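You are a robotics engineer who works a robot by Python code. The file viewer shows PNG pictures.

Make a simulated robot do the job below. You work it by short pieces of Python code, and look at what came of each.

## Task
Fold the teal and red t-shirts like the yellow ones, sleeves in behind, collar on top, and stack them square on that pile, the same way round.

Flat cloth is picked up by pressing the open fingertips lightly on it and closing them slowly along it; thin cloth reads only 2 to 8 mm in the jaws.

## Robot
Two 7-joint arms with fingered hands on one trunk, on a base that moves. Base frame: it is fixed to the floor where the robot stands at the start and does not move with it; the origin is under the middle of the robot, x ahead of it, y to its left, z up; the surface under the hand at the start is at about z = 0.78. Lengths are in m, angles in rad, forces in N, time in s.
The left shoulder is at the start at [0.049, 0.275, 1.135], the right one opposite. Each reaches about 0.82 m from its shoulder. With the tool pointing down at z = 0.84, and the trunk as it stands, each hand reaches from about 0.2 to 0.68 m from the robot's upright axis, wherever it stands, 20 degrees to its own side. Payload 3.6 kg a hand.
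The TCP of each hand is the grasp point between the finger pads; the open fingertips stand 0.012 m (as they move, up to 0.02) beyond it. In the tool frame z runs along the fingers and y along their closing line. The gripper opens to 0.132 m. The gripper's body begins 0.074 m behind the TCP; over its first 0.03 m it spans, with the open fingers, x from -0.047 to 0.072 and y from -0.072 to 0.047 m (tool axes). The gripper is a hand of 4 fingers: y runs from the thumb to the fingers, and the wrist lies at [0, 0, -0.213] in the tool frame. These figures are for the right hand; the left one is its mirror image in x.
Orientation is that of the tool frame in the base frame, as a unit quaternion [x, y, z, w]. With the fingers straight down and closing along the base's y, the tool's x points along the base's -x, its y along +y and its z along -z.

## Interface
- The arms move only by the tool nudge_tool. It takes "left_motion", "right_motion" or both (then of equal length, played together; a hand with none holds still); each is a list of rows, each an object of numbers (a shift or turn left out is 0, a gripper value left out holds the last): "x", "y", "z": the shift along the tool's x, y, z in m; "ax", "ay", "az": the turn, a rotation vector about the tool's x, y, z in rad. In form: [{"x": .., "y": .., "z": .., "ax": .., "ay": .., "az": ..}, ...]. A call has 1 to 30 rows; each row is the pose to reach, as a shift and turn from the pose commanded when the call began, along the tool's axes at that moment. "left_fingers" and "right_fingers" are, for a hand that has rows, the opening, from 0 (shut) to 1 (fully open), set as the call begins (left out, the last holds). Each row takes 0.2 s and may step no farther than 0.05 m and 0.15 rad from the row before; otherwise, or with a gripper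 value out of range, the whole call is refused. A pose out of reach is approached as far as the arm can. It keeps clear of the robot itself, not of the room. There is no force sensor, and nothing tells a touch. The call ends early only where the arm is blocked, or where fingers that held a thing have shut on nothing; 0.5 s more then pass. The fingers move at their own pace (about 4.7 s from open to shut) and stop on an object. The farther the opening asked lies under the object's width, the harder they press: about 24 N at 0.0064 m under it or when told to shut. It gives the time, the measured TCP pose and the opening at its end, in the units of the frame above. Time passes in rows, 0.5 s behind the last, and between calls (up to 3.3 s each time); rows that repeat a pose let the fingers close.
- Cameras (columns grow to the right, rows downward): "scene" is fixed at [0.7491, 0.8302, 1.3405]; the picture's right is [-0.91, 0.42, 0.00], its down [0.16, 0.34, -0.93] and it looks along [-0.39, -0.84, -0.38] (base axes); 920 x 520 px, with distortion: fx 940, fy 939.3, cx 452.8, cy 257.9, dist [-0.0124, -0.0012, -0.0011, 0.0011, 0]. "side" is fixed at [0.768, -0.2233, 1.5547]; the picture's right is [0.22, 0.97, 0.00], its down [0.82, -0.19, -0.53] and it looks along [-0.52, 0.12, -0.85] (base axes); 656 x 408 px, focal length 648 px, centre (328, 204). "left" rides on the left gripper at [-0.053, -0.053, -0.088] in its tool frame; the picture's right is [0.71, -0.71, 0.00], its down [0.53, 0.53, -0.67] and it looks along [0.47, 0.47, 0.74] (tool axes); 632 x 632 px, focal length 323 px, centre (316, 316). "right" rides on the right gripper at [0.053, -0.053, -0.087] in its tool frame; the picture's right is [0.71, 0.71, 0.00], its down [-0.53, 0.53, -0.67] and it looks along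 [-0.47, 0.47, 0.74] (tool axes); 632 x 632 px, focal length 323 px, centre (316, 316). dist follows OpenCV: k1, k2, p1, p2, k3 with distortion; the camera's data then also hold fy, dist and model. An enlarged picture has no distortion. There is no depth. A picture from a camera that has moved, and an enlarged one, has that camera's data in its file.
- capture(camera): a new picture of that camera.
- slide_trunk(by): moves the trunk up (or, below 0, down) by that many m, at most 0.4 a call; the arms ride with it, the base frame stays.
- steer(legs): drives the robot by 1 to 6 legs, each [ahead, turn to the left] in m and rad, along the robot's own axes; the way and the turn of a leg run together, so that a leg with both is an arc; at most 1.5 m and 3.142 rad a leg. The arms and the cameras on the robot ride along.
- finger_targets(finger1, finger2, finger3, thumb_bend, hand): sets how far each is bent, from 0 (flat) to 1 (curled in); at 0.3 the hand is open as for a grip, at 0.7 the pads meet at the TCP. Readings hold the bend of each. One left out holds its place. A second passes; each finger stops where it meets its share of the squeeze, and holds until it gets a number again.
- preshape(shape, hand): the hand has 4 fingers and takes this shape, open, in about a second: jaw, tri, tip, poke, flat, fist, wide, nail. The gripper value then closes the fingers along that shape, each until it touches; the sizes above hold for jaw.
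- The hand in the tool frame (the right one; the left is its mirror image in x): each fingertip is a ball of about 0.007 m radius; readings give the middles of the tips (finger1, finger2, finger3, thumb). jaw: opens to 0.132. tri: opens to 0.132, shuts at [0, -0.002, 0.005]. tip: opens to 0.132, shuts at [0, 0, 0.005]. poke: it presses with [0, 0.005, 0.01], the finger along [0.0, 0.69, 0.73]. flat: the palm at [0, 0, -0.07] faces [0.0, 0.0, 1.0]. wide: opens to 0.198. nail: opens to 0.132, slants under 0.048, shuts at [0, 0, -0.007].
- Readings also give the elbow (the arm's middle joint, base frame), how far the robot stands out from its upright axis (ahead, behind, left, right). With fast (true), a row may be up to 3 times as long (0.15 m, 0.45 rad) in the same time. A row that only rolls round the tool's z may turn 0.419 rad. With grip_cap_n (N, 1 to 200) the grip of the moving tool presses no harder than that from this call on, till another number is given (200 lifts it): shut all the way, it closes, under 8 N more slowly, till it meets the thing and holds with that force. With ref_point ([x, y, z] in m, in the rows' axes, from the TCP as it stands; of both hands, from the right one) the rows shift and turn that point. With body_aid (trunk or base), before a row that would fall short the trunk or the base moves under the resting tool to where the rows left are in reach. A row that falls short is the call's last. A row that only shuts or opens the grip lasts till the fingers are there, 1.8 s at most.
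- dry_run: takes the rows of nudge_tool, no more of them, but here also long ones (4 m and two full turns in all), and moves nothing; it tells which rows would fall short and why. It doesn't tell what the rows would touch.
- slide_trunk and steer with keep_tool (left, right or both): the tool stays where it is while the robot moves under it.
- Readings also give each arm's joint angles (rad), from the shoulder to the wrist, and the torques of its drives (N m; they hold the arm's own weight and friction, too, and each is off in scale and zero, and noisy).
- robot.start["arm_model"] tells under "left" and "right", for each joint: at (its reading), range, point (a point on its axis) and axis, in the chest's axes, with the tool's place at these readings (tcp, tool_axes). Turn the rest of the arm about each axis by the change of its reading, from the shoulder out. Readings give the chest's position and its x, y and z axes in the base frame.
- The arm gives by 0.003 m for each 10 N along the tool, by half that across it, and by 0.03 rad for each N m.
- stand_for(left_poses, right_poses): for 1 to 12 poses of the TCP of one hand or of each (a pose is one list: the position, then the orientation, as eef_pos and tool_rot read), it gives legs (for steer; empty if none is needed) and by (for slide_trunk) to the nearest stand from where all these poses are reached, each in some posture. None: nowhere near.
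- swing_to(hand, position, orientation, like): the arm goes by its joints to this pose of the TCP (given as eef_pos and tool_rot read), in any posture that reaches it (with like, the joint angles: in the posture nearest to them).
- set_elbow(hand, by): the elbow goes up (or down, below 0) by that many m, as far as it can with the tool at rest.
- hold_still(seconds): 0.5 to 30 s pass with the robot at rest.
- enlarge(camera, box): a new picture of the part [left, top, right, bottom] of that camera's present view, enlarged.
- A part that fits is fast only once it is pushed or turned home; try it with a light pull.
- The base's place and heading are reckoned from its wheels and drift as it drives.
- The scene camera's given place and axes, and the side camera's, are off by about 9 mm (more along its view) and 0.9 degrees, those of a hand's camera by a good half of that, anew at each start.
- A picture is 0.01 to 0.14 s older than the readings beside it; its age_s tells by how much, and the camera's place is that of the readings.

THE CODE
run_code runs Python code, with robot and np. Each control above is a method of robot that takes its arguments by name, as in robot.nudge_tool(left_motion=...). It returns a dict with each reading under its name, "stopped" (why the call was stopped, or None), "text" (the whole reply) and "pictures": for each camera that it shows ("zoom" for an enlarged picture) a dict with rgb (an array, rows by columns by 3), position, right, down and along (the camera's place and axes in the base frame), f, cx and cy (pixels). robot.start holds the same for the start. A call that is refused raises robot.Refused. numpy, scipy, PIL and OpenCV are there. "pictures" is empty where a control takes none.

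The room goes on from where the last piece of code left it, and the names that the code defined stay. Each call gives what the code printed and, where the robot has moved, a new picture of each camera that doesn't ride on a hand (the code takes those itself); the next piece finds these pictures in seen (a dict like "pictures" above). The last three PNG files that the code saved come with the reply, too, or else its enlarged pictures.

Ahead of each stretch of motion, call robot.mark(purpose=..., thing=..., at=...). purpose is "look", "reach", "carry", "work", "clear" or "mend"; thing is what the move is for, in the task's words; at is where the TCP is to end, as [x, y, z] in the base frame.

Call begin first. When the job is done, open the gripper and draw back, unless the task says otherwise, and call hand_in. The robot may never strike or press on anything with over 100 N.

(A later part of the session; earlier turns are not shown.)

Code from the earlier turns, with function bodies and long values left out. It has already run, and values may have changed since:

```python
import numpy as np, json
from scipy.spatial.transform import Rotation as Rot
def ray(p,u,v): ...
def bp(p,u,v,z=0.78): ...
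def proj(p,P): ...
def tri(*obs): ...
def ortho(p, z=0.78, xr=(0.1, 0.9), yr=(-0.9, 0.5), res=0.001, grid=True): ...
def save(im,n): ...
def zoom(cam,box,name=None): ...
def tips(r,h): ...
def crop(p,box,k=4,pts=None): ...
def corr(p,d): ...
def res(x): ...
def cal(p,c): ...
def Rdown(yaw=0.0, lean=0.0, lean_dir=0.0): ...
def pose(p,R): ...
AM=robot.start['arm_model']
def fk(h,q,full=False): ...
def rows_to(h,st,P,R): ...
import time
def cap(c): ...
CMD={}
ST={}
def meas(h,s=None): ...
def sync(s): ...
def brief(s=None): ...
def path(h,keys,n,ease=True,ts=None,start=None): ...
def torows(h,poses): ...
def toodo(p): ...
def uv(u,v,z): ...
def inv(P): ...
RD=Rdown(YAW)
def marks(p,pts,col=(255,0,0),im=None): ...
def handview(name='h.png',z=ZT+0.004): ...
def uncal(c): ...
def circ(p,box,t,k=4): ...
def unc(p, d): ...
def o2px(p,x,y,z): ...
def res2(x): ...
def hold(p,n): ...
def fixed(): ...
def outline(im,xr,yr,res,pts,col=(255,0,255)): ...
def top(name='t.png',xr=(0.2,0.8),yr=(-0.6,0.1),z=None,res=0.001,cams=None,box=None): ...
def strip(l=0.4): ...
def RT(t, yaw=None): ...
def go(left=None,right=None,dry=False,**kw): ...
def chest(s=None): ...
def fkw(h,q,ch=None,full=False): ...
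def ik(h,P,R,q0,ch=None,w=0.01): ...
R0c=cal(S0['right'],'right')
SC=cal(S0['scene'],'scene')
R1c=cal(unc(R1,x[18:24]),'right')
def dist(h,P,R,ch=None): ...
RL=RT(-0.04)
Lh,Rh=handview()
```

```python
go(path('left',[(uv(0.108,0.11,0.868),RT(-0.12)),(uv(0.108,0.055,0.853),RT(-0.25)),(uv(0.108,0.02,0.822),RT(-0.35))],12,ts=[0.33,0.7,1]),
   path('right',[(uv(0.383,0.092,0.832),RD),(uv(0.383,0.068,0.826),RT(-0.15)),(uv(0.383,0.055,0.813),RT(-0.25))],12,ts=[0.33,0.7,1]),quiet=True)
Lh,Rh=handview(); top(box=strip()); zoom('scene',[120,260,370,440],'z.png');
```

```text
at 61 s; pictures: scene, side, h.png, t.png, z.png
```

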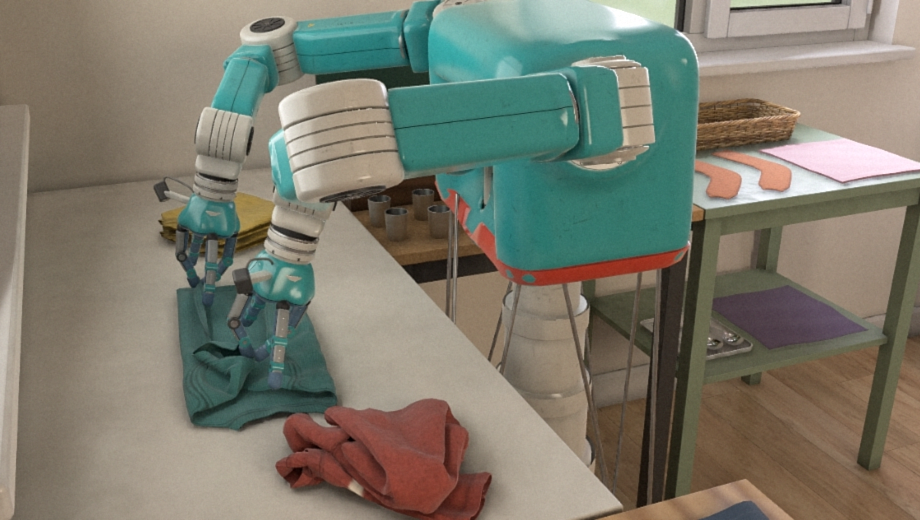

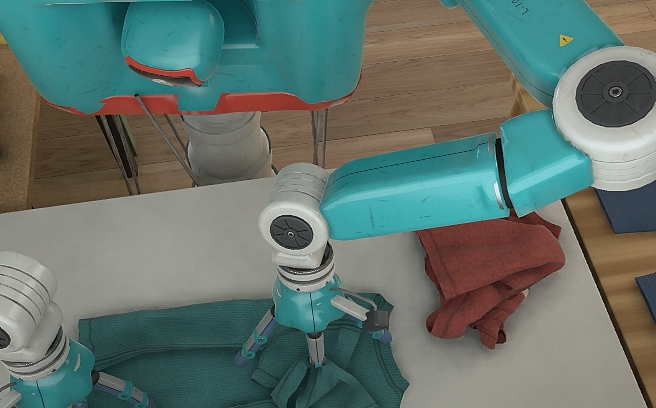

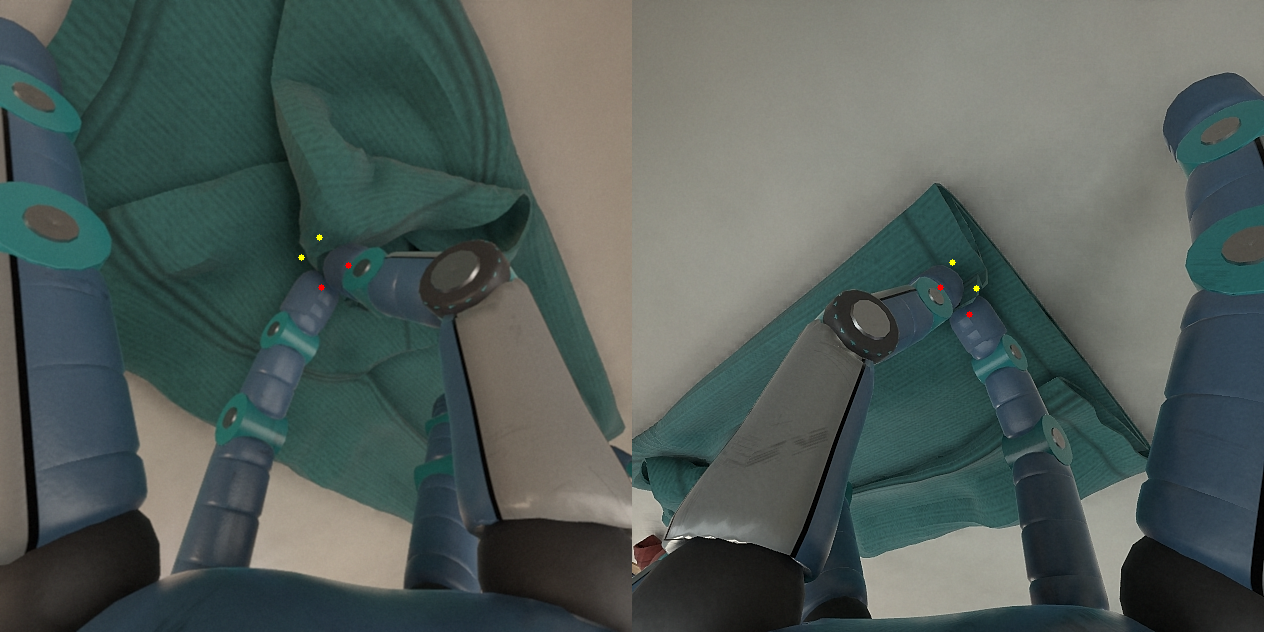

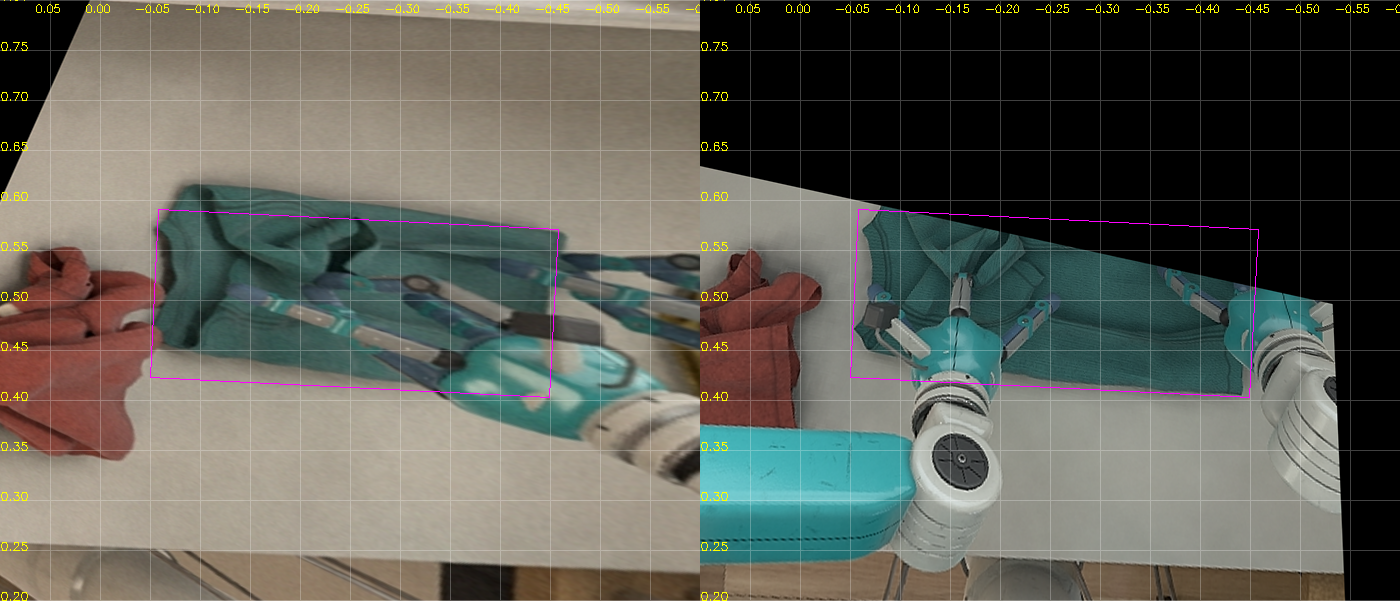

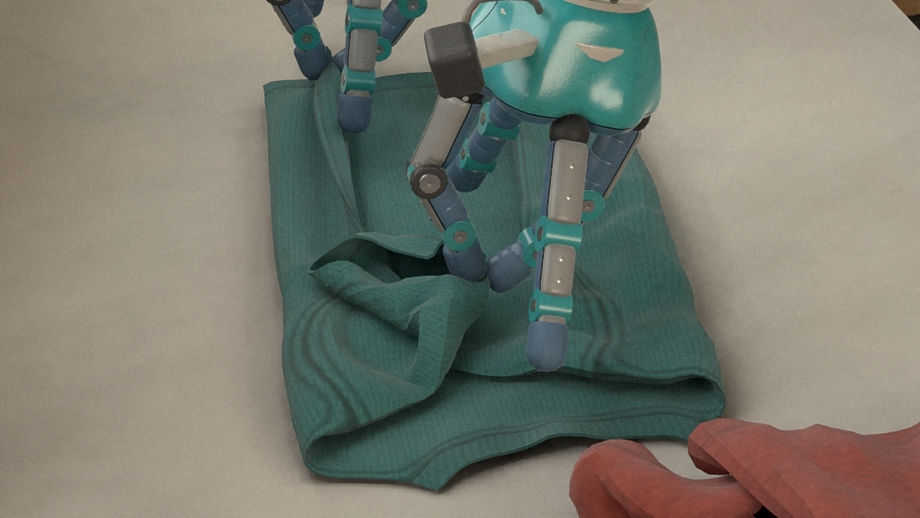

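```python
robot.mark(purpose="clear",thing="teal t-shirt",at=list(uv(0.11,0.04,0.85)))
pl=[CMD['left']]*3+path('left',[(uv(0.108,0.012,0.83),RT(-0.2)),(uv(0.11,0.04,0.856),RD)],9)
pr=[CMD['right']]*3+path('right',[(uv(0.383,0.025,0.807),RD),(uv(0.383,-0.012,0.807),RD),(uv(0.375,-0.04,0.85),RD)],9)
go(pl,pr,lf=0.32,rf=0.225,quiet=True)
Lh,Rh=handview(); top(box=strip(),cams=[Lh,fixed()[1]],z=0.797); zS=toodo(cal(zoom('scene',[165,320,305,425],'z.png'),'scene'));
```

```text
at 65 s; pictures: scene, side, h.png, t.png, z.png
```

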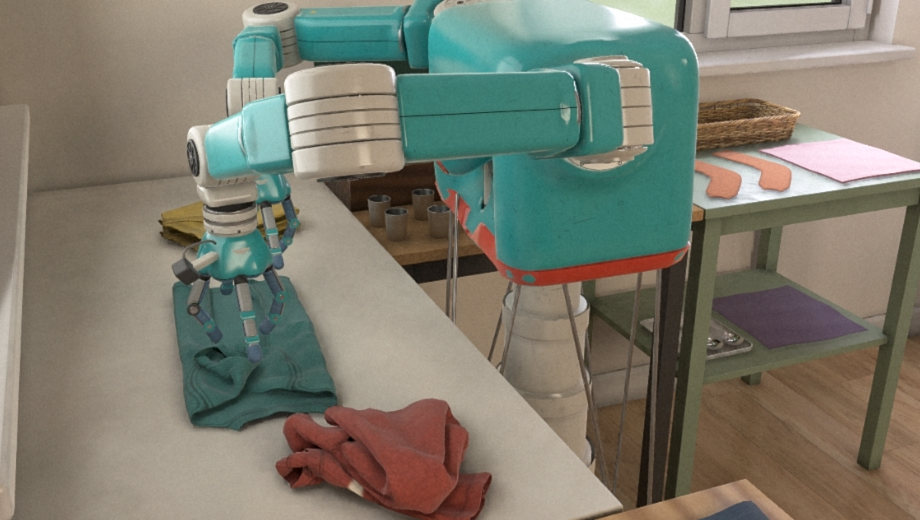

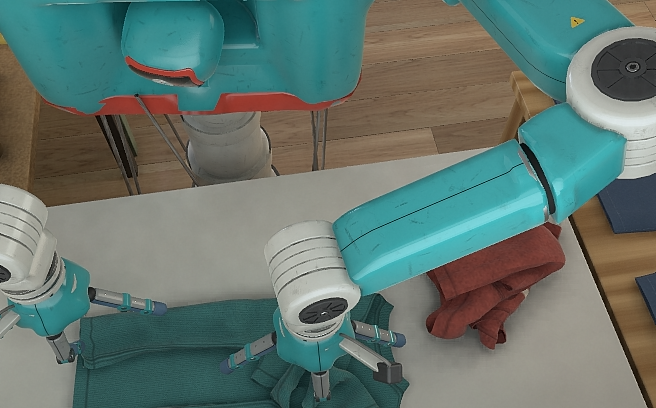

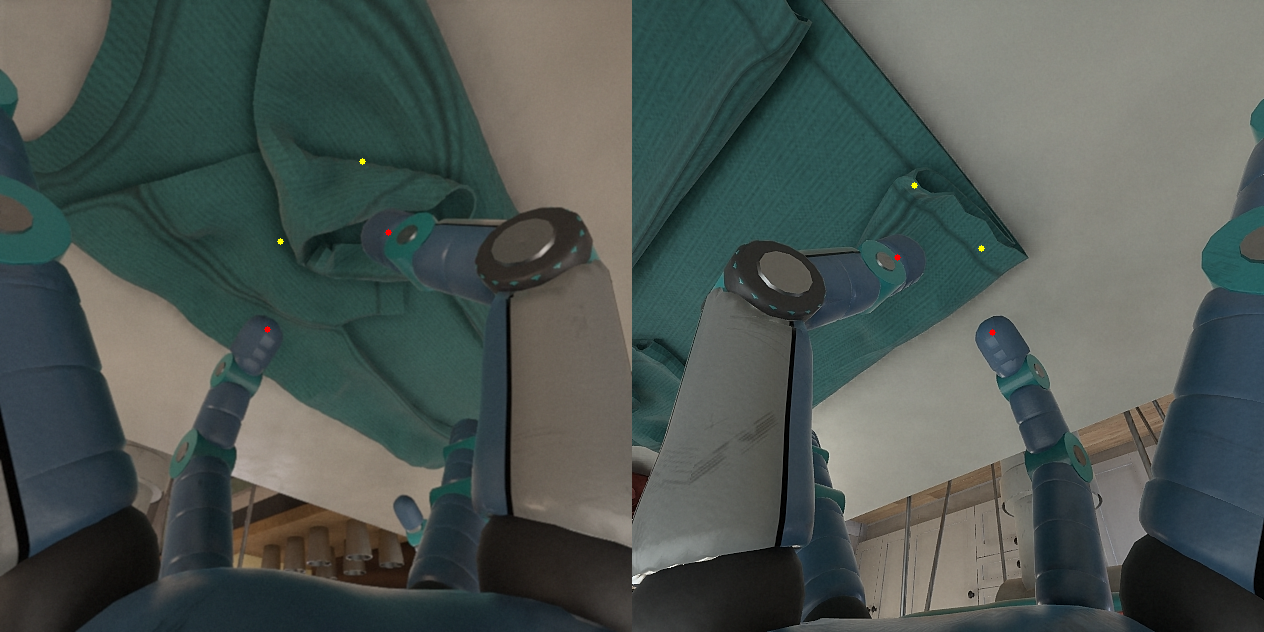

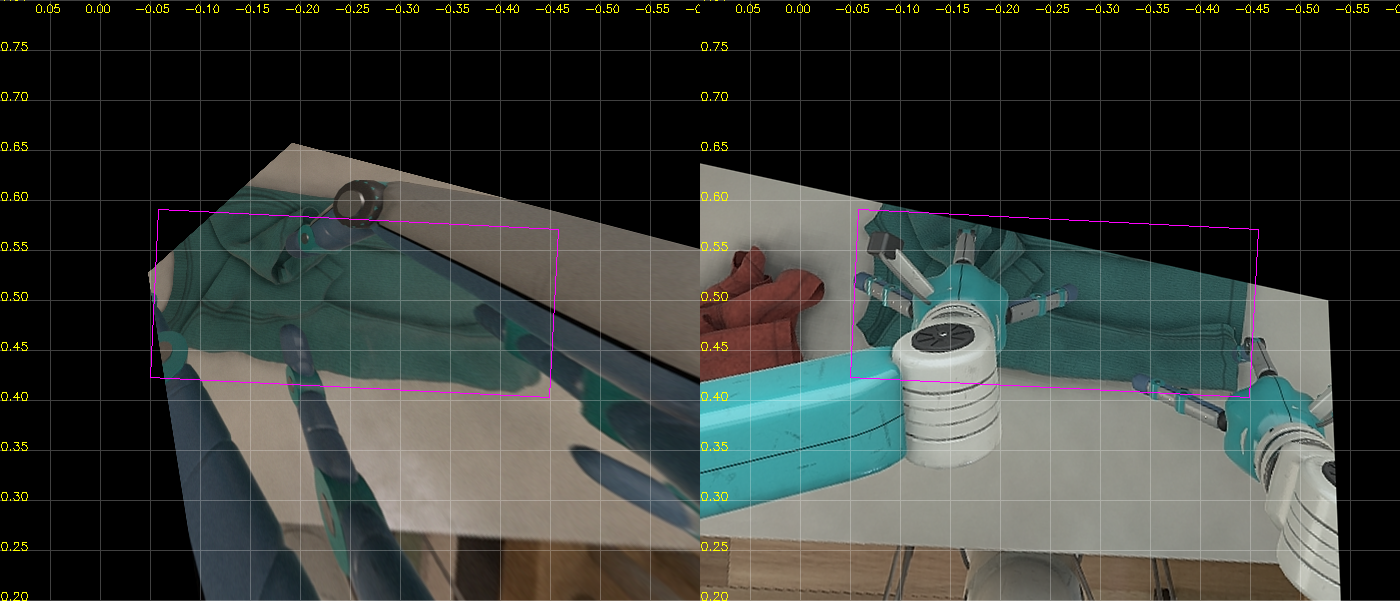

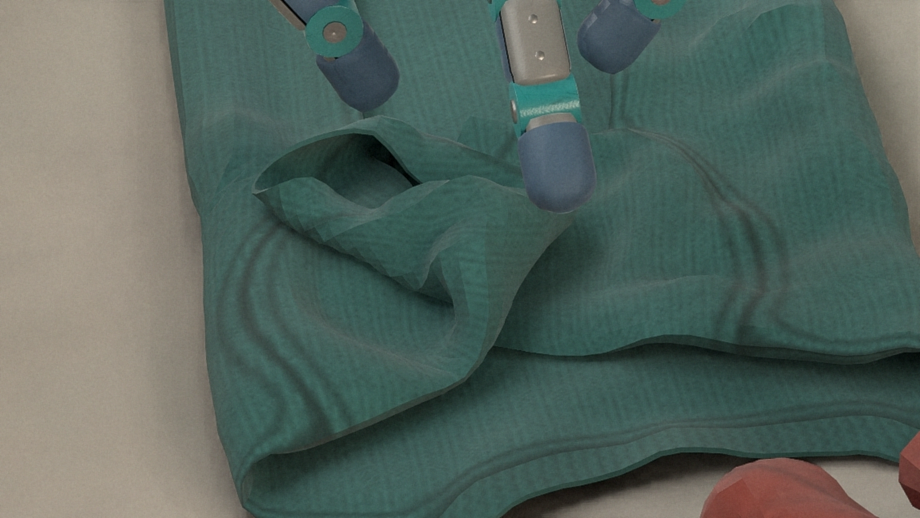

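```python
zL=cal(zoom('left',[220,60,520,360],'a.png'),'left')
zD=toodo(cal(zoom('side',[230,310,410,408],'b.png'),'side'))
save(np.hstack([ortho(zL,z=0.802,xr=(0.46,0.64),yr=(-0.28,-0.08),res=0.0003),ortho(zS,z=0.802,xr=(0.46,0.64),yr=(-0.28,-0.08),res=0.0003)]),'c.png')
```

```text
at 65 s; pictures: a.png, b.png, c.png
```

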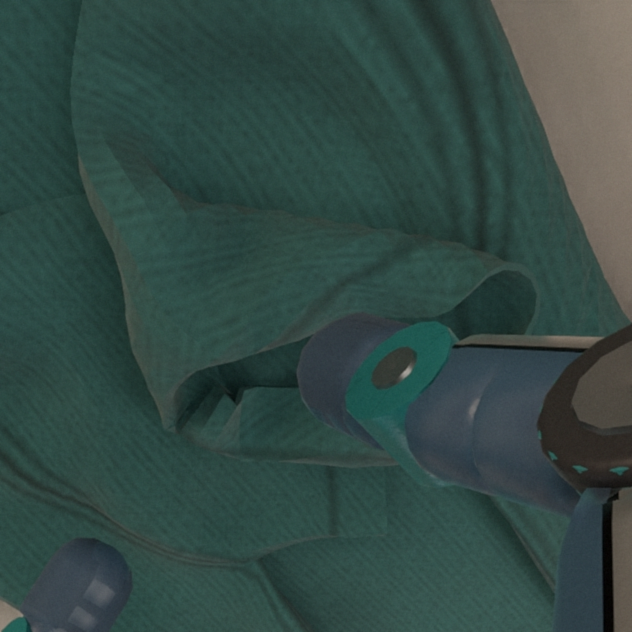

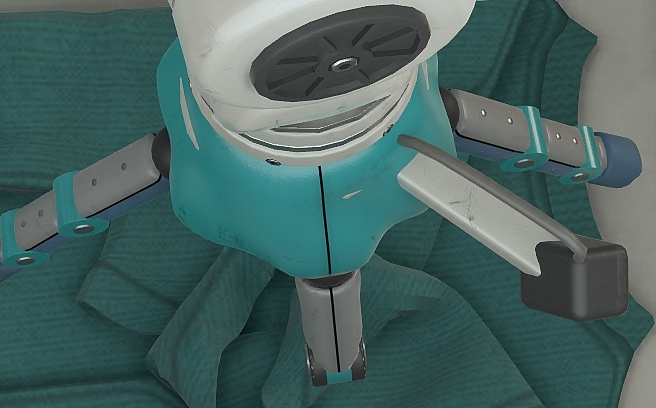

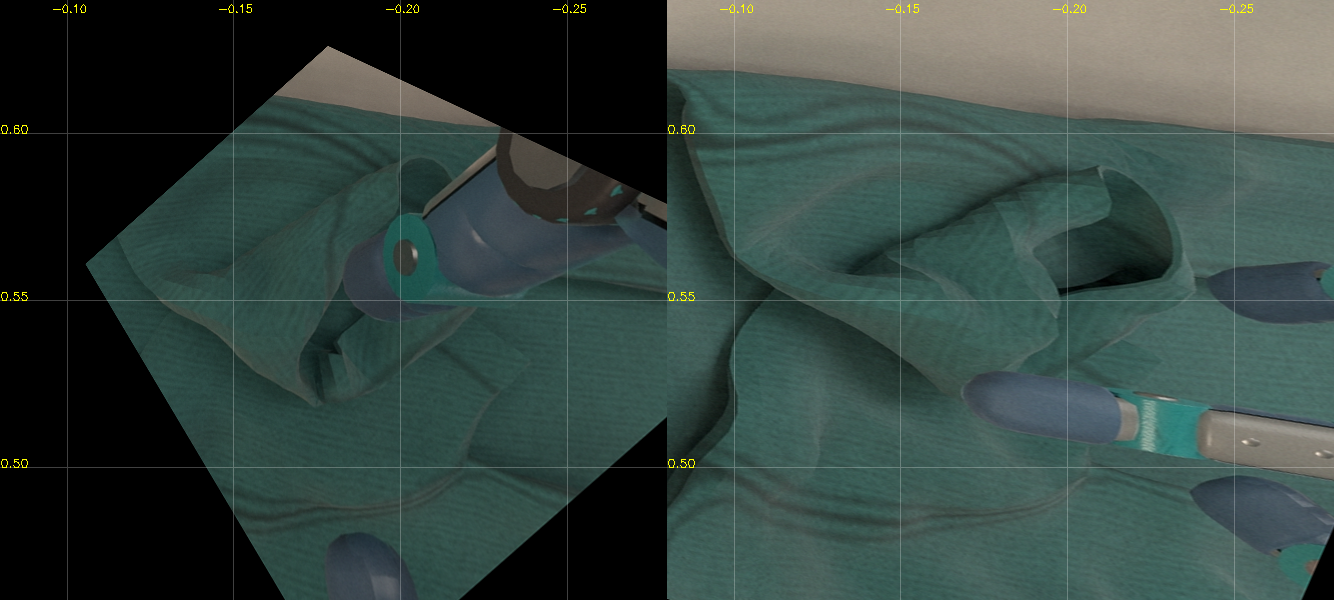

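```python
def attip(P,R,h='left',i=3,ft=None):
    ft=np.array(ST['s'][h+'_fingertips'][i] if ft is None else ft); return (np.array(P)-R@ft,R)
R3=RT(0.3)
robot.mark(purpose="mend",thing="teal t-shirt, smooth the far sleeve",at=[0.445,-0.17,0.818])
go(path('left',[attip([0.598,-0.17,0.83],R3),attip([0.597,-0.171,0.805],R3)],6),quiet=True)
go(path('left',[attip([0.55,-0.178,0.8055],R3),attip([0.475,-0.172,0.805],R3),attip([0.455,-0.165,0.84],RT(0.1))],13),quiet=True)
Lh,Rh=handview(); top(box=strip(),z=0.795); zS=toodo(cal(zoom('scene',[140,260,370,440],'z.png'),'scene'));
```

```text
at 69 s; pictures: scene, side, h.png, t.png, z.png
```

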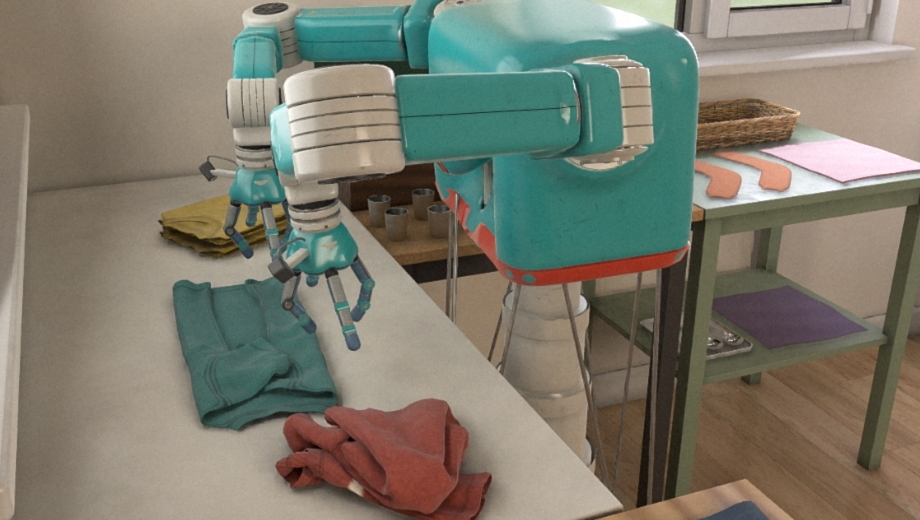

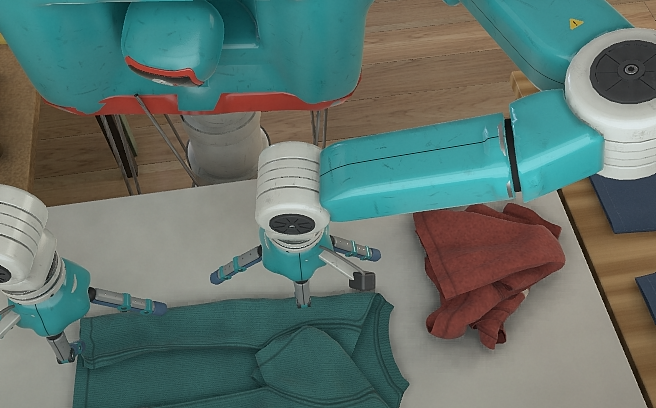

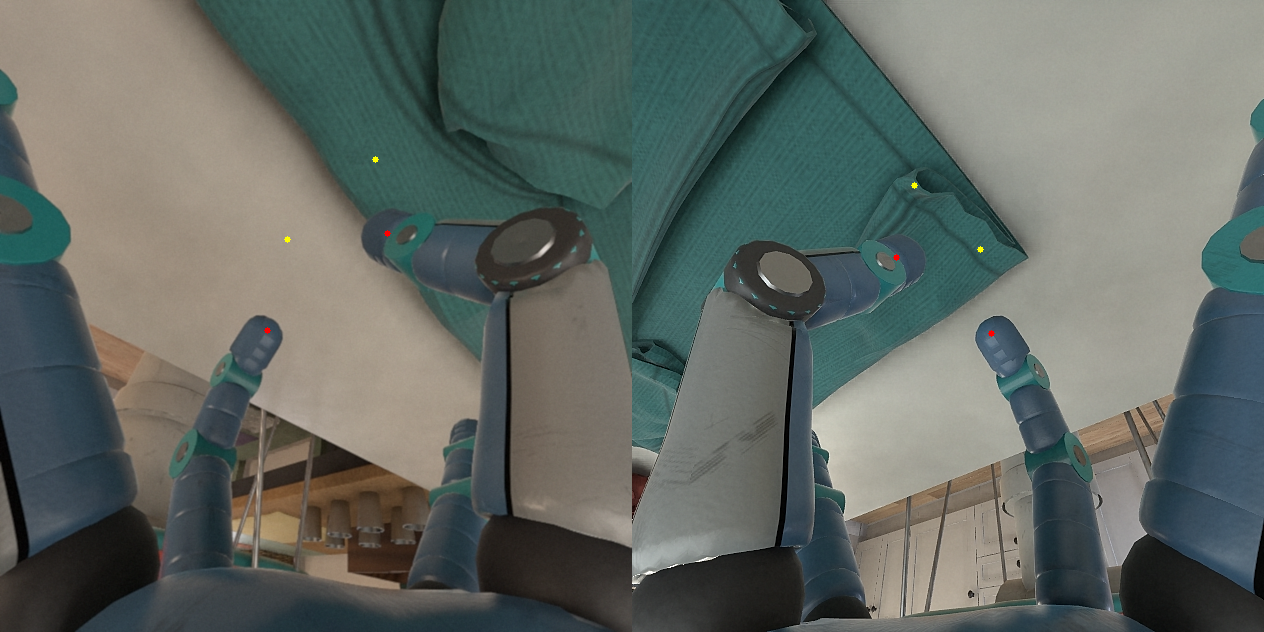

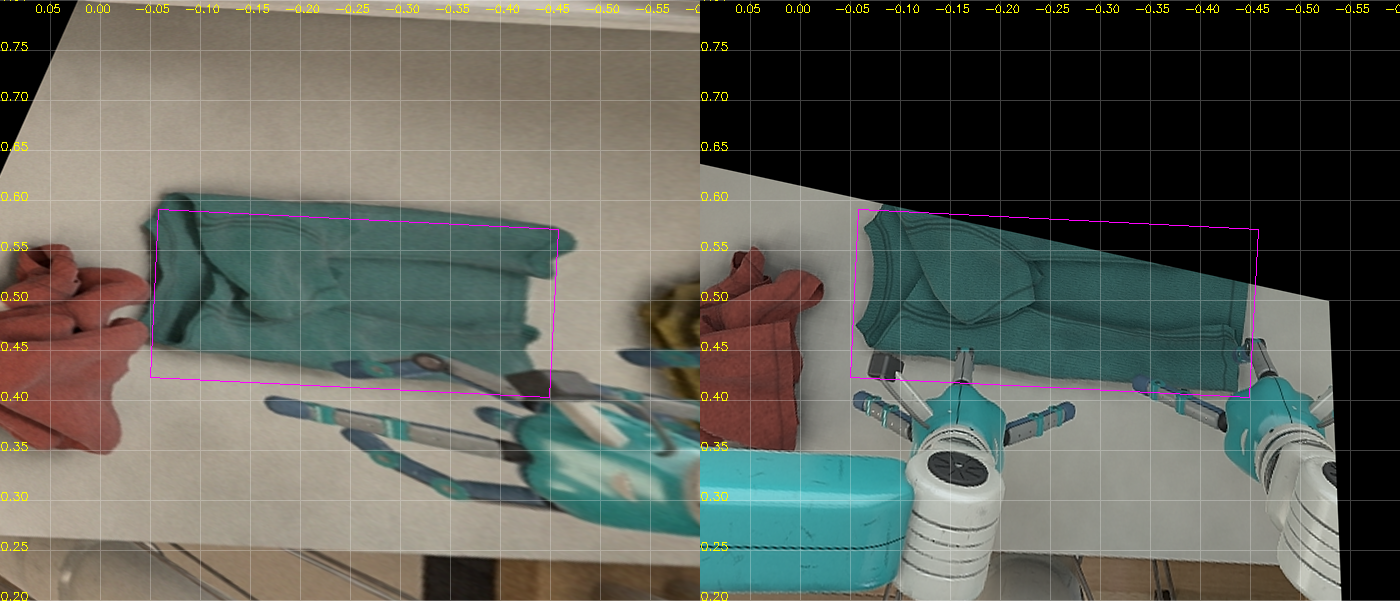

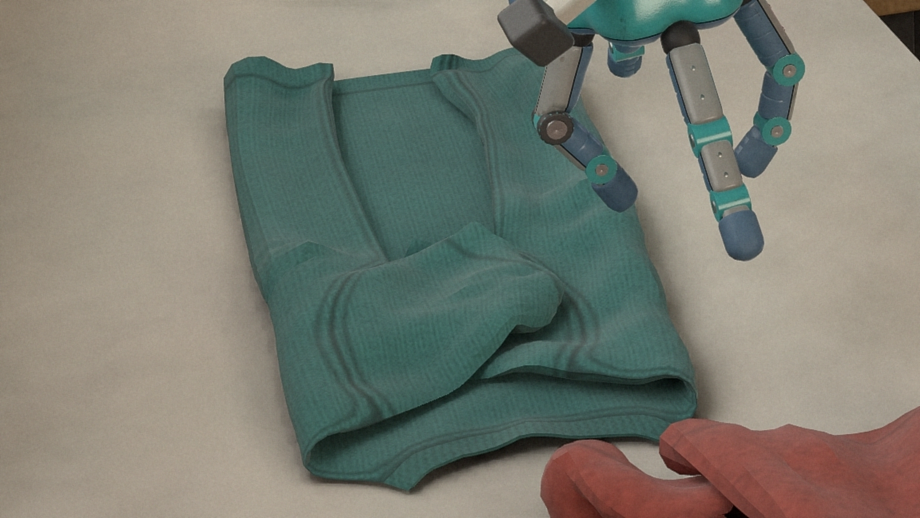

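```python
fs,fd=fixed()
print('near corner',bp(zS,695,418,0.783).round(3),tri((zS,692,378),(fd,376,294)))
print('far corner',bp(zS,308,474,0.783).round(3),'neck far',bp(zS,412,490,0.783).round(3),bp(fd,408,385,0.785).round(3),'neck near',bp(fd,393,306,0.785).round(3))
print('hem near',bp(Rh,1027-632,258,0.785).round(3),'hem pt',bp(Rh,825-632,0,0.785).round(3),'hem far',bp(zS,224,75,0.79).round(3),bp(zS,226,110,0.79).round(3))
SH=dict(o=np.array([0.528,-0.068]),u=np.array([-0.10,-0.995]),v=np.array([0.995,-0.10]))
VH=-0.10; YAW=np.pi/2+VH; RD=Rdown(YAW)
def rotb(PR,dh):
    b=np.r_[ST['s']['robot x, y, heading'][:2],0]; Rz=Rot.from_euler('z',-dh).as_matrix()
    return (Rz@(PR[0]-b)+b,Rz@PR[1])
def test(Lk,Rk,dh=0,n=8):
    l=[];r=[];sl=CMD['left'];sr=CMD['right']
    for a,b in zip(Lk,Rk):
        a=rotb(a,dh);b=rotb(b,dh); l.append(a); r.append(b)
    t=robot.dry_run(left_motion=torows('left',l),right_motion=torows('right',r))['text']
    print('dh',dh,[x for x in t.split('\n') if 'fingertips' not in x],[dist('left',*a) for a in l],[dist('right',*a) for a in r])
PH=np.radians(25); PC=np.array([0.436,-0.68])
def pile(a,b,z): return np.r_[PC+a*np.array([np.cos(PH),np.sin(PH)])+b*np.array([-np.sin(PH),np.cos(PH)]),z]
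def RP(t): return Rdown(PH+np.pi,t,PH-np.pi/2)
Lk=[(uv(0.02,0.1,0.86),RT(0.3)),(uv(0.02,0.06,0.797),RT(0.3)),(uv(0.19,0.06,0.92),RT(0.15)),(uv(0.365,0.062,0.82),RT(0.0)),(uv(0.35,0.062,0.80),RT(0.15)),(pile(0.07,0.06,0.85),RP(0.4))]
Rk=[(uv(0.1,-0.08,0.86),RT(-0.3)),(uv(0.02,-0.06,0.797),RT(-0.3)),(uv(0.19,-0.06,0.92),RT(-0.4)),(uv(0.365,-0.062,0.82),RT(-0.5)),(uv(0.35,-0.062,0.80),RT(-0.4)),(pile(0.07,-0.06,0.85),RP(-0.2))]
for dh in (0,-0.1,-0.2): test(Lk,Rk,dh)
```

```text
near corner [ 0.456 -0.065  0.783] (array([ 0.4548, -0.0728,  0.7969]), [0.0005, 0.0005])
far corner [ 0.605 -0.087  0.783] neck far [ 0.571 -0.06   0.783] [ 0.571 -0.063  0.785] neck near [ 0.471 -0.054  0.785]
hem near [ 0.406 -0.437  0.785] hem pt [ 0.527 -0.454  0.785] hem far [ 0.572 -0.468  0.79 ] [ 0.578 -0.425  0.79 ]
dh 0 ["left hand would fall short: row 4, 5, 6 (row 4: the arm would meet the robot's body; short by 0.047 m and 0.035 rad; no clear posture reaches the last pose from here; with body_aid the robot looks for a place from which the rows are in reach)", "right hand would fall short: row 2, 3 (row 2: the arm would meet the robot's body; short by 0.089 m and 0.0 rad; another posture of the arm reaches the last pose; with body_aid the robot looks for a place from which the rows are in reach)"] [0.528, 0.502, 0.516, 0.61, 0.625, 0.62] [0.46, 0.548, 0.384, 0.285, 0.311, 0.52]
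dh -0.1 ["left hand would fall short: row 5, 6 (row 5: the arm would meet the robot's body; short by 0.014 m and 0.087 rad; no clear posture reaches the last pose from here; with body_aid the robot looks for a place from which the rows are in reach)", "right hand would fall short: row 1, 2, 3 (row 1: the arm would meet the robot's body; short by 0.018 m and 0.017 rad; another posture of the arm reaches the last pose; with body_aid the robot looks for a place from which the rows are in reach)"] [0.501, 0.475, 0.489, 0.586, 0.601, 0.6] [0.477, 0.564, 0.404, 0.309, 0.335, 0.546]
dh -0.2 ["left hand would fall short: row 6 (row 6: the arm would meet the robot's body; short by 0.051 m and 0.541 rad; no clear posture reaches the last pose from here; it does with the tool turned by [-0.506, 0.052, -0.14] rad about the base axes; with body_aid the robot looks for a place from which the rows are in reach)", "right hand would fall short: row 1, 2, 3 (row 1: the arm would meet the robot's body; short by 0.047 m and 0.052 rad; another posture of the arm reaches the last pose; with body_aid the robot looks for a place from which the rows are in reach)"] [0.474, 0.449, 0.461, 0.561, 0.576, 0.578] [0.493, 0.578, 0.423, 0.332, 0.358, 0.573]
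at 69 s; pictures: scene, side
```

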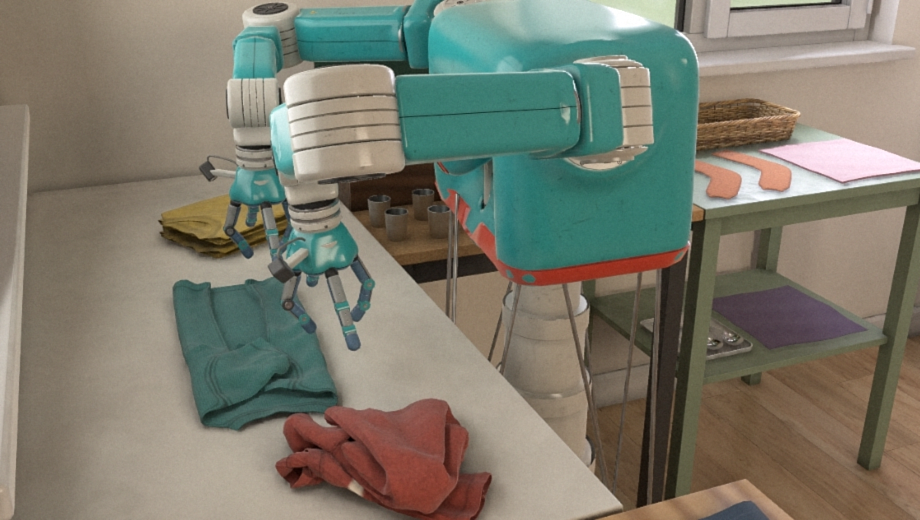

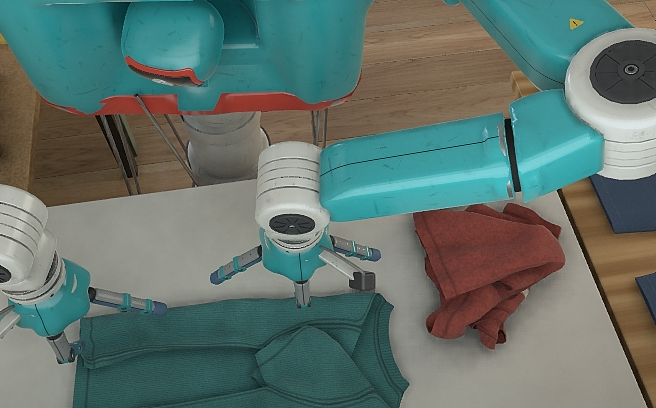

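```python
def rel(f,l,z):
    x0,y0,h=ST['s']['robot x, y, heading']; return np.array([x0+f*np.cos(h)-l*np.sin(h),y0+f*np.sin(h)+l*np.cos(h),z])
HD=ST['s']['robot x, y, heading'][2]
def code(t,h):
    ln=[x for x in t.split('\n') if x.startswith(h+' hand would')]
    if not ln: return 'O'
    x=ln[0]
    c='b' if "robot's body" in x else ('s' if 'stretched' in x else ('a' if 'other' in x.split('short by')[0] else 'j'))
    return c.upper() if 'another posture' in x else c
t0=time.time()
for h,sg in (('right',1),('left',-1)):
    o='left' if h=='right' else 'right'
    print(h,'lateral across:',np.arange(0,0.31,0.04).round(2))
    for f in (0.28,0.33,0.38,0.43,0.48,0.53):
        s=''
        for l in np.arange(0,0.31,0.04):
            a={h+'_motion':torows(h,[(rel(0.42,-sg*0.1,0.85),RD),(rel(f,sg*l,0.80),RD)]),o+'_motion':torows(o,[(rel(0.4,sg*0.5,0.9),RD),(rel(0.3,sg*0.6,0.9),RD)])}
            s+=code(robot.dry_run(**a)['text'],h)+' '
        print(f,s)
print(time.time()-t0)
```

```text
right lateral across: [0.   0.04 0.08 0.12 0.16 0.2  0.24 0.28]
0.28 O O O O b b b b 
0.33 O O O O b b b b 
0.38 O O O O b b b b 
0.43 O O O O b b b b 
0.48 O O O b b b b b 
0.53 O O b b b b b b 
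left lateral across: [0.   0.04 0.08 0.12 0.16 0.2  0.24 0.28]
0.28 O O O O b b b b 
0.33 O O O O b b b b 
0.38 O O O O b b b b 
0.43 O O O O b b b b 
0.48 O O O b b b b b 
0.53 O O b b b b b b 
19.66544485092163
at 69 s; pictures: scene, side
```

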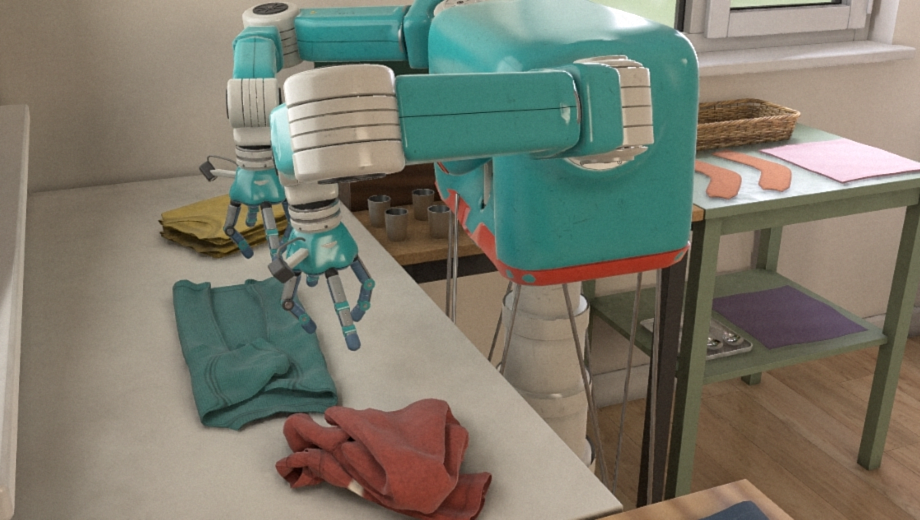

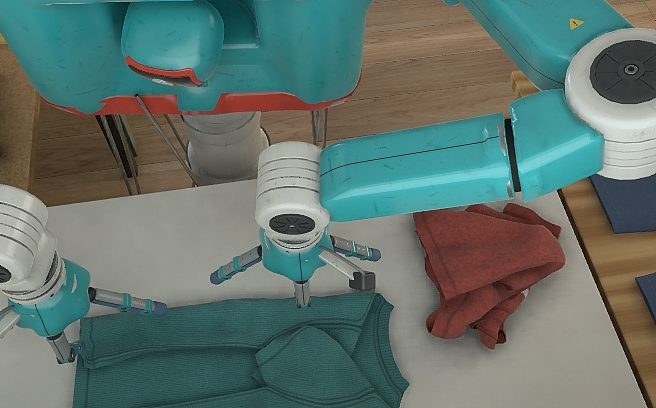

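```python
def ok1(h,P,R):
    sg=1 if h=='right' else -1; o='left' if h=='right' else 'right'
    a={h+'_motion':torows(h,[(rel(0.42,-sg*0.1,P[2]+0.03),RD),(P,R)]),o+'_motion':torows(o,[(rel(0.4,sg*0.5,0.9),RD),(rel(0.3,sg*0.6,0.9),RD)])}
    return code(robot.dry_run(**a)['text'],h)
for z in (0.85,0.80,0.70):
    out=[]
    for f in (0.3,0.36,0.42,0.46,0.5,0.54):
        lo,hi=-0.04,0.24
        for _ in range(5):
            m=(lo+hi)/2
            if ok1('left',rel(f,-m,z),RD)=='O': lo=m
            else: hi=m
        out.append(round(lo,3))
    print(z,out)
for dh in (-0.2,-0.24):
  for tl,tr in ((0.5,-0.1),(0.65,0.0),(0.65,-0.15),(0.8,0.0)):
    print(tl,tr,end=' ')
    test([(uv(0.3,0.062,0.86),RT(0.1)),(uv(0.35,0.062,0.80),RT(0.15)),(uv(0.33,0.05,0.98),RT(0.15)),((pile(0.07,0.2,1.0)),Rdown(2.6,0.4,PH-np.pi/2-0.8)),(pile(0.07,0.06,0.85),RP(tl))],
         [(uv(0.3,-0.07,0.86),RT(-0.4)),(uv(0.35,-0.062,0.80),RT(-0.4)),(uv(0.33,-0.07,0.98),RT(-0.4)),(pile(0.07,0.2,1.0)+[-0.06,-0.11,0],Rdown(2.6,-0.2,PH-np.pi/2-0.8)),(pile(0.07,-0.06,0.85),RP(tr))],dh)
```

```text
0.85 [0.144, 0.144, 0.126, 0.109, 0.091, 0.056]
0.8 [0.135, 0.135, 0.126, 0.109, 0.082, 0.047]
0.7 [0.126, 0.117, 0.1, 0.082, 0.047, 0.004]
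0.5 -0.1 dh -0.2 ["left hand would fall short: row 5 (row 5: the arm would meet the robot's body; short by 0.127 m and 0.611 rad; the last pose is in reach with the trunk moved by -0.25 m; with body_aid the robot looks for a place from which the rows are in reach)"] [0.524, 0.576, 0.544, 0.461, 0.561] [0.356, 0.358, 0.338, 0.343, 0.556]
0.65 0.0 dh -0.2 ["left hand would fall short: row 5 (row 5: the arm would meet the robot's body; short by 0.125 m and 0.593 rad; the last pose is in reach with the trunk moved by -0.25 m; with body_aid the robot looks for a place from which the rows are in reach)"] [0.524, 0.576, 0.544, 0.461, 0.538] [0.356, 0.358, 0.338, 0.343, 0.54]
0.65 -0.15 dh -0.2 ["left hand would fall short: row 5 (row 5: the arm would meet the robot's body; short by 0.125 m and 0.593 rad; the last pose is in reach with the trunk moved by -0.25 m; with body_aid the robot looks for a place from which the rows are in reach)"] [0.524, 0.576, 0.544, 0.461, 0.538] [0.356, 0.358, 0.338, 0.343, 0.564]
0.8 0.0 dh -0.2 ["left hand would fall short: row 5 (row 5: the arm would meet the robot's body; short by 0.123 m and 0.628 rad; the last pose is in reach with the trunk moved by -0.25 m; with body_aid the robot looks for a place from which the rows are in reach)"] [0.524, 0.576, 0.544, 0.461, 0.519] [0.356, 0.358, 0.338, 0.343, 0.54]
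0.5 -0.1 dh -0.24 ["left hand would fall short: row 5 (row 5: the arm would meet the robot's body; short by 0.122 m and 0.576 rad; the last pose is in reach with the trunk moved by -0.2 m; with body_aid the robot looks for a place from which the rows are in reach)"] [0.513, 0.565, 0.533, 0.452, 0.552] [0.365, 0.367, 0.348, 0.354, 0.567]
0.65 0.0 dh -0.24 ["left hand would fall short: row 5 (row 5: the arm would meet the robot's body; short by 0.12 m and 0.576 rad; the last pose is in reach with the trunk moved by -0.2 m; with body_aid the robot looks for a place from which the rows are in reach)"] [0.513, 0.565, 0.533, 0.452, 0.529] [0.365, 0.367, 0.348, 0.354, 0.551]
0.65 -0.15 dh -0.24 ["left hand would fall short: row 5 (row 5: the arm would meet the robot's body; short by 0.12 m and 0.576 rad; the last pose is in reach with the trunk moved by -0.2 m; with body_aid the robot looks for a place from which the rows are in reach)"] [0.513, 0.565, 0.533, 0.452, 0.529] [0.365, 0.367, 0.348, 0.354, 0.575]
0.8 0.0 dh -0.24 ["left hand would fall short: row 5 (row 5: the arm would meet the robot's body; short by 0.117 m and 0.576 rad; the last pose is in reach with the trunk moved by -0.2 m; with body_aid the robot looks for a place from which the rows are in reach)"] [0.513, 0.565, 0.533, 0.452, 0.511] [0.365, 0.367, 0.348, 0.354, 0.551]
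at 69 s; pictures: scene, side
```

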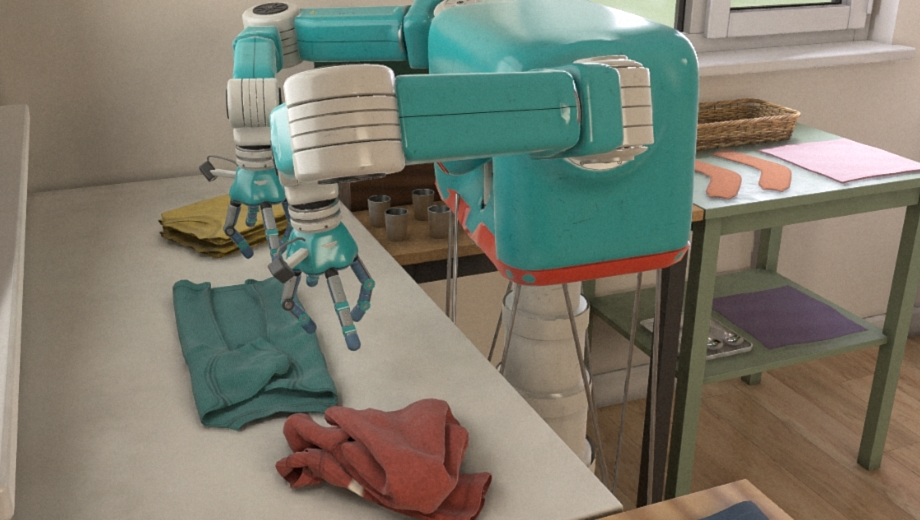

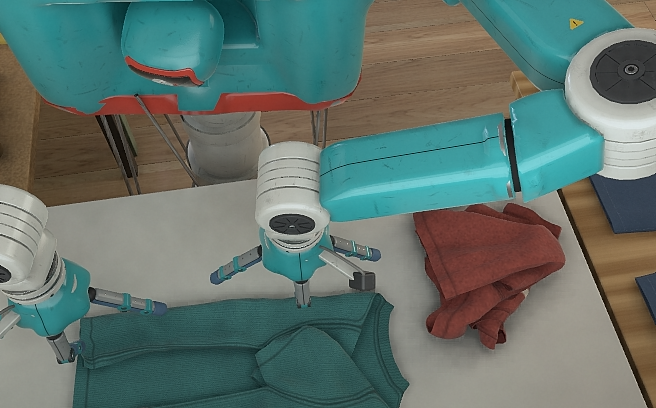

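```python
VH=-0.125; SH=dict(o=np.array([0.5305,-0.0765]),u=np.array([np.sin(VH),-np.cos(VH)]),v=np.array([np.cos(VH),np.sin(VH)]))
YAW=np.pi/2+VH; RD=Rdown(YAW)
Lk=[(uv(0.02,0.07,0.85),RT(0.25)),(uv(0.018,0.062,0.798),RT(0.25)),(uv(0.16,0.066,0.925),RT(0.2))]
Rk=[(uv(0.1,-0.08,0.86),RT(-0.25)),(uv(0.018,-0.062,0.798),RT(-0.25)),(uv(0.16,-0.066,0.925),RT(-0.3))]
for dh in (0.24,0.27,0.3): test(Lk,Rk,dh)
Lk=[(uv(0.16,0.066,0.925),RT(0.2)),(uv(0.35,0.066,0.815),RT(0.1))]
Rk=[(uv(0.16,-0.066,0.925),RT(-0.3)),(uv(0.35,-0.066,0.815),RT(-0.4))]
for dh in (-0.16,-0.2): test(Lk,Rk,dh)
```

```text
dh 0.24 ['every row is in reach'] [0.561, 0.562, 0.583] [0.415, 0.507, 0.361]
dh 0.27 ['every row is in reach'] [0.569, 0.57, 0.591] [0.409, 0.501, 0.354]
dh 0.3 ["left hand would fall short: row 3 (row 3: the arm would meet the robot's body; short by 0.028 m and 0.0 rad; no clear posture reaches the last pose from here; it does with the base 0.1 m ahead and 0.0 to the left and the trunk moved by -0.15; it does with the tool turned by [-0.105, -0.244, 0.0] rad about the base axes; with body_aid the robot looks for a place from which the rows are in reach)"] [0.577, 0.578, 0.598] [0.402, 0.495, 0.347]
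dh -0.16 ['every row is in reach'] [0.477, 0.582] [0.443, 0.334]
dh -0.2 ['every row is in reach'] [0.465, 0.572] [0.45, 0.343]
at 69 s; pictures: scene, side
```

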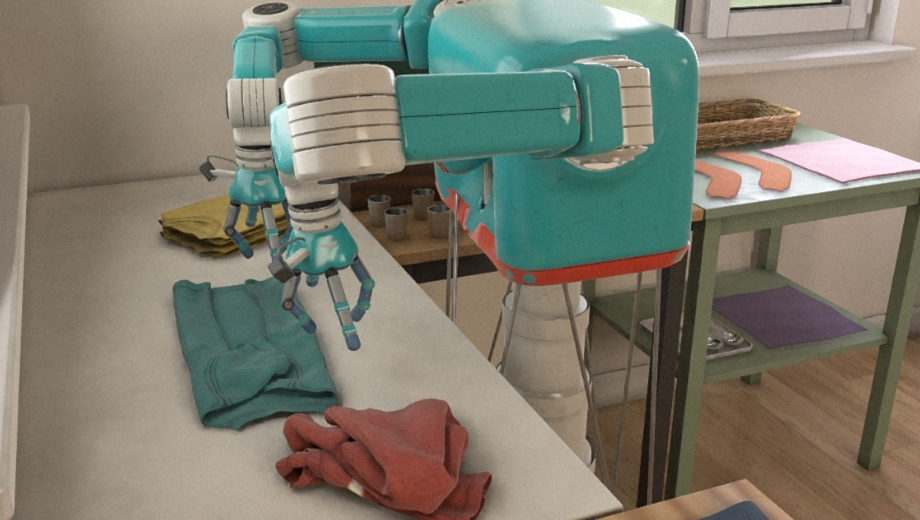

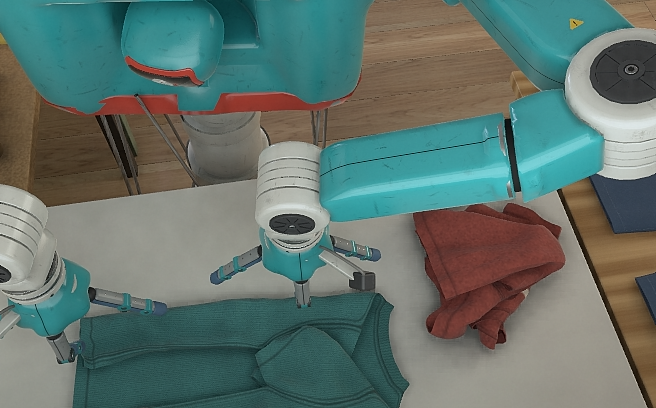

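```python
robot.mark(purpose="reach",thing="teal t-shirt, both shoulders",at=list(uv(0.018,0.062,0.80)))
sync(robot.steer(legs=[[0,0.245]])); print(ST['s']['robot x, y, heading'])
pl=path('left',[(uv(0.03,0.0,0.875),RT(0.2)),(uv(0.02,0.066,0.86),RT(0.25)),(uv(0.018,0.064,0.835),RT(0.25))],13,ts=[0.35,0.7,1])
pr=path('right',[(uv(0.2,-0.07,0.86),RT(-0.15)),(uv(0.06,-0.07,0.86),RT(-0.25)),(uv(0.018,-0.064,0.835),RT(-0.25))],13,ts=[0.35,0.7,1])
go(pl,pr,lf=0.225,rf=0.225)
Lh,Rh=handview(z=0.79)
```

```text
[0.0852, -0.2364, 0.064]
t 74.1 stopped None base [0.0851, -0.2364, 0.066] chest [0.0955, -0.2352, 1.1039]
left [ 0.5914 -0.1024  0.8353] err [-0.4 -0.1  0.3] [ 0.004 -0.003 -0.002] w 0.0297 bend [0.06, 0.61, 0.06, 0.61] 
   q [1.567, 0.426, -1.552, 1.018, -1.276, 1.517, 0.663] tq [16.72, 4.34, 4.96, -0.88, 0.06, 0.22, 0.08] elbow [0.4289, 0.074, 1.1099] 
   tips [[0.6064, -0.0077, 0.8453], [0.5696, -0.0997, 0.8353], [0.5808, -0.1969, 0.8425], [0.6116, -0.1052, 0.8253]]
right [ 0.4648 -0.086   0.8345] err [ 0.   0.4 -0.5] [-0.001  0.006 -0.001] w 0.0302 bend [0.07, 0.61, 0.05, 0.61] 
   q [1.62, -0.021, -1.429, 1.335, -1.864, 1.485, 1.888] tq [9.15, 2.77, 5.02, 0.04, -0.18, -0.06, -0.01] elbow [0.43, -0.3639, 1.0909] 
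   tips [[0.4519, -0.1792, 0.8414], [0.4464, -0.0832, 0.8246], [0.4743, 0.0094, 0.8431], [0.4883, -0.0886, 0.8347]]
at 74 s; pictures: scene, side, h.png
```

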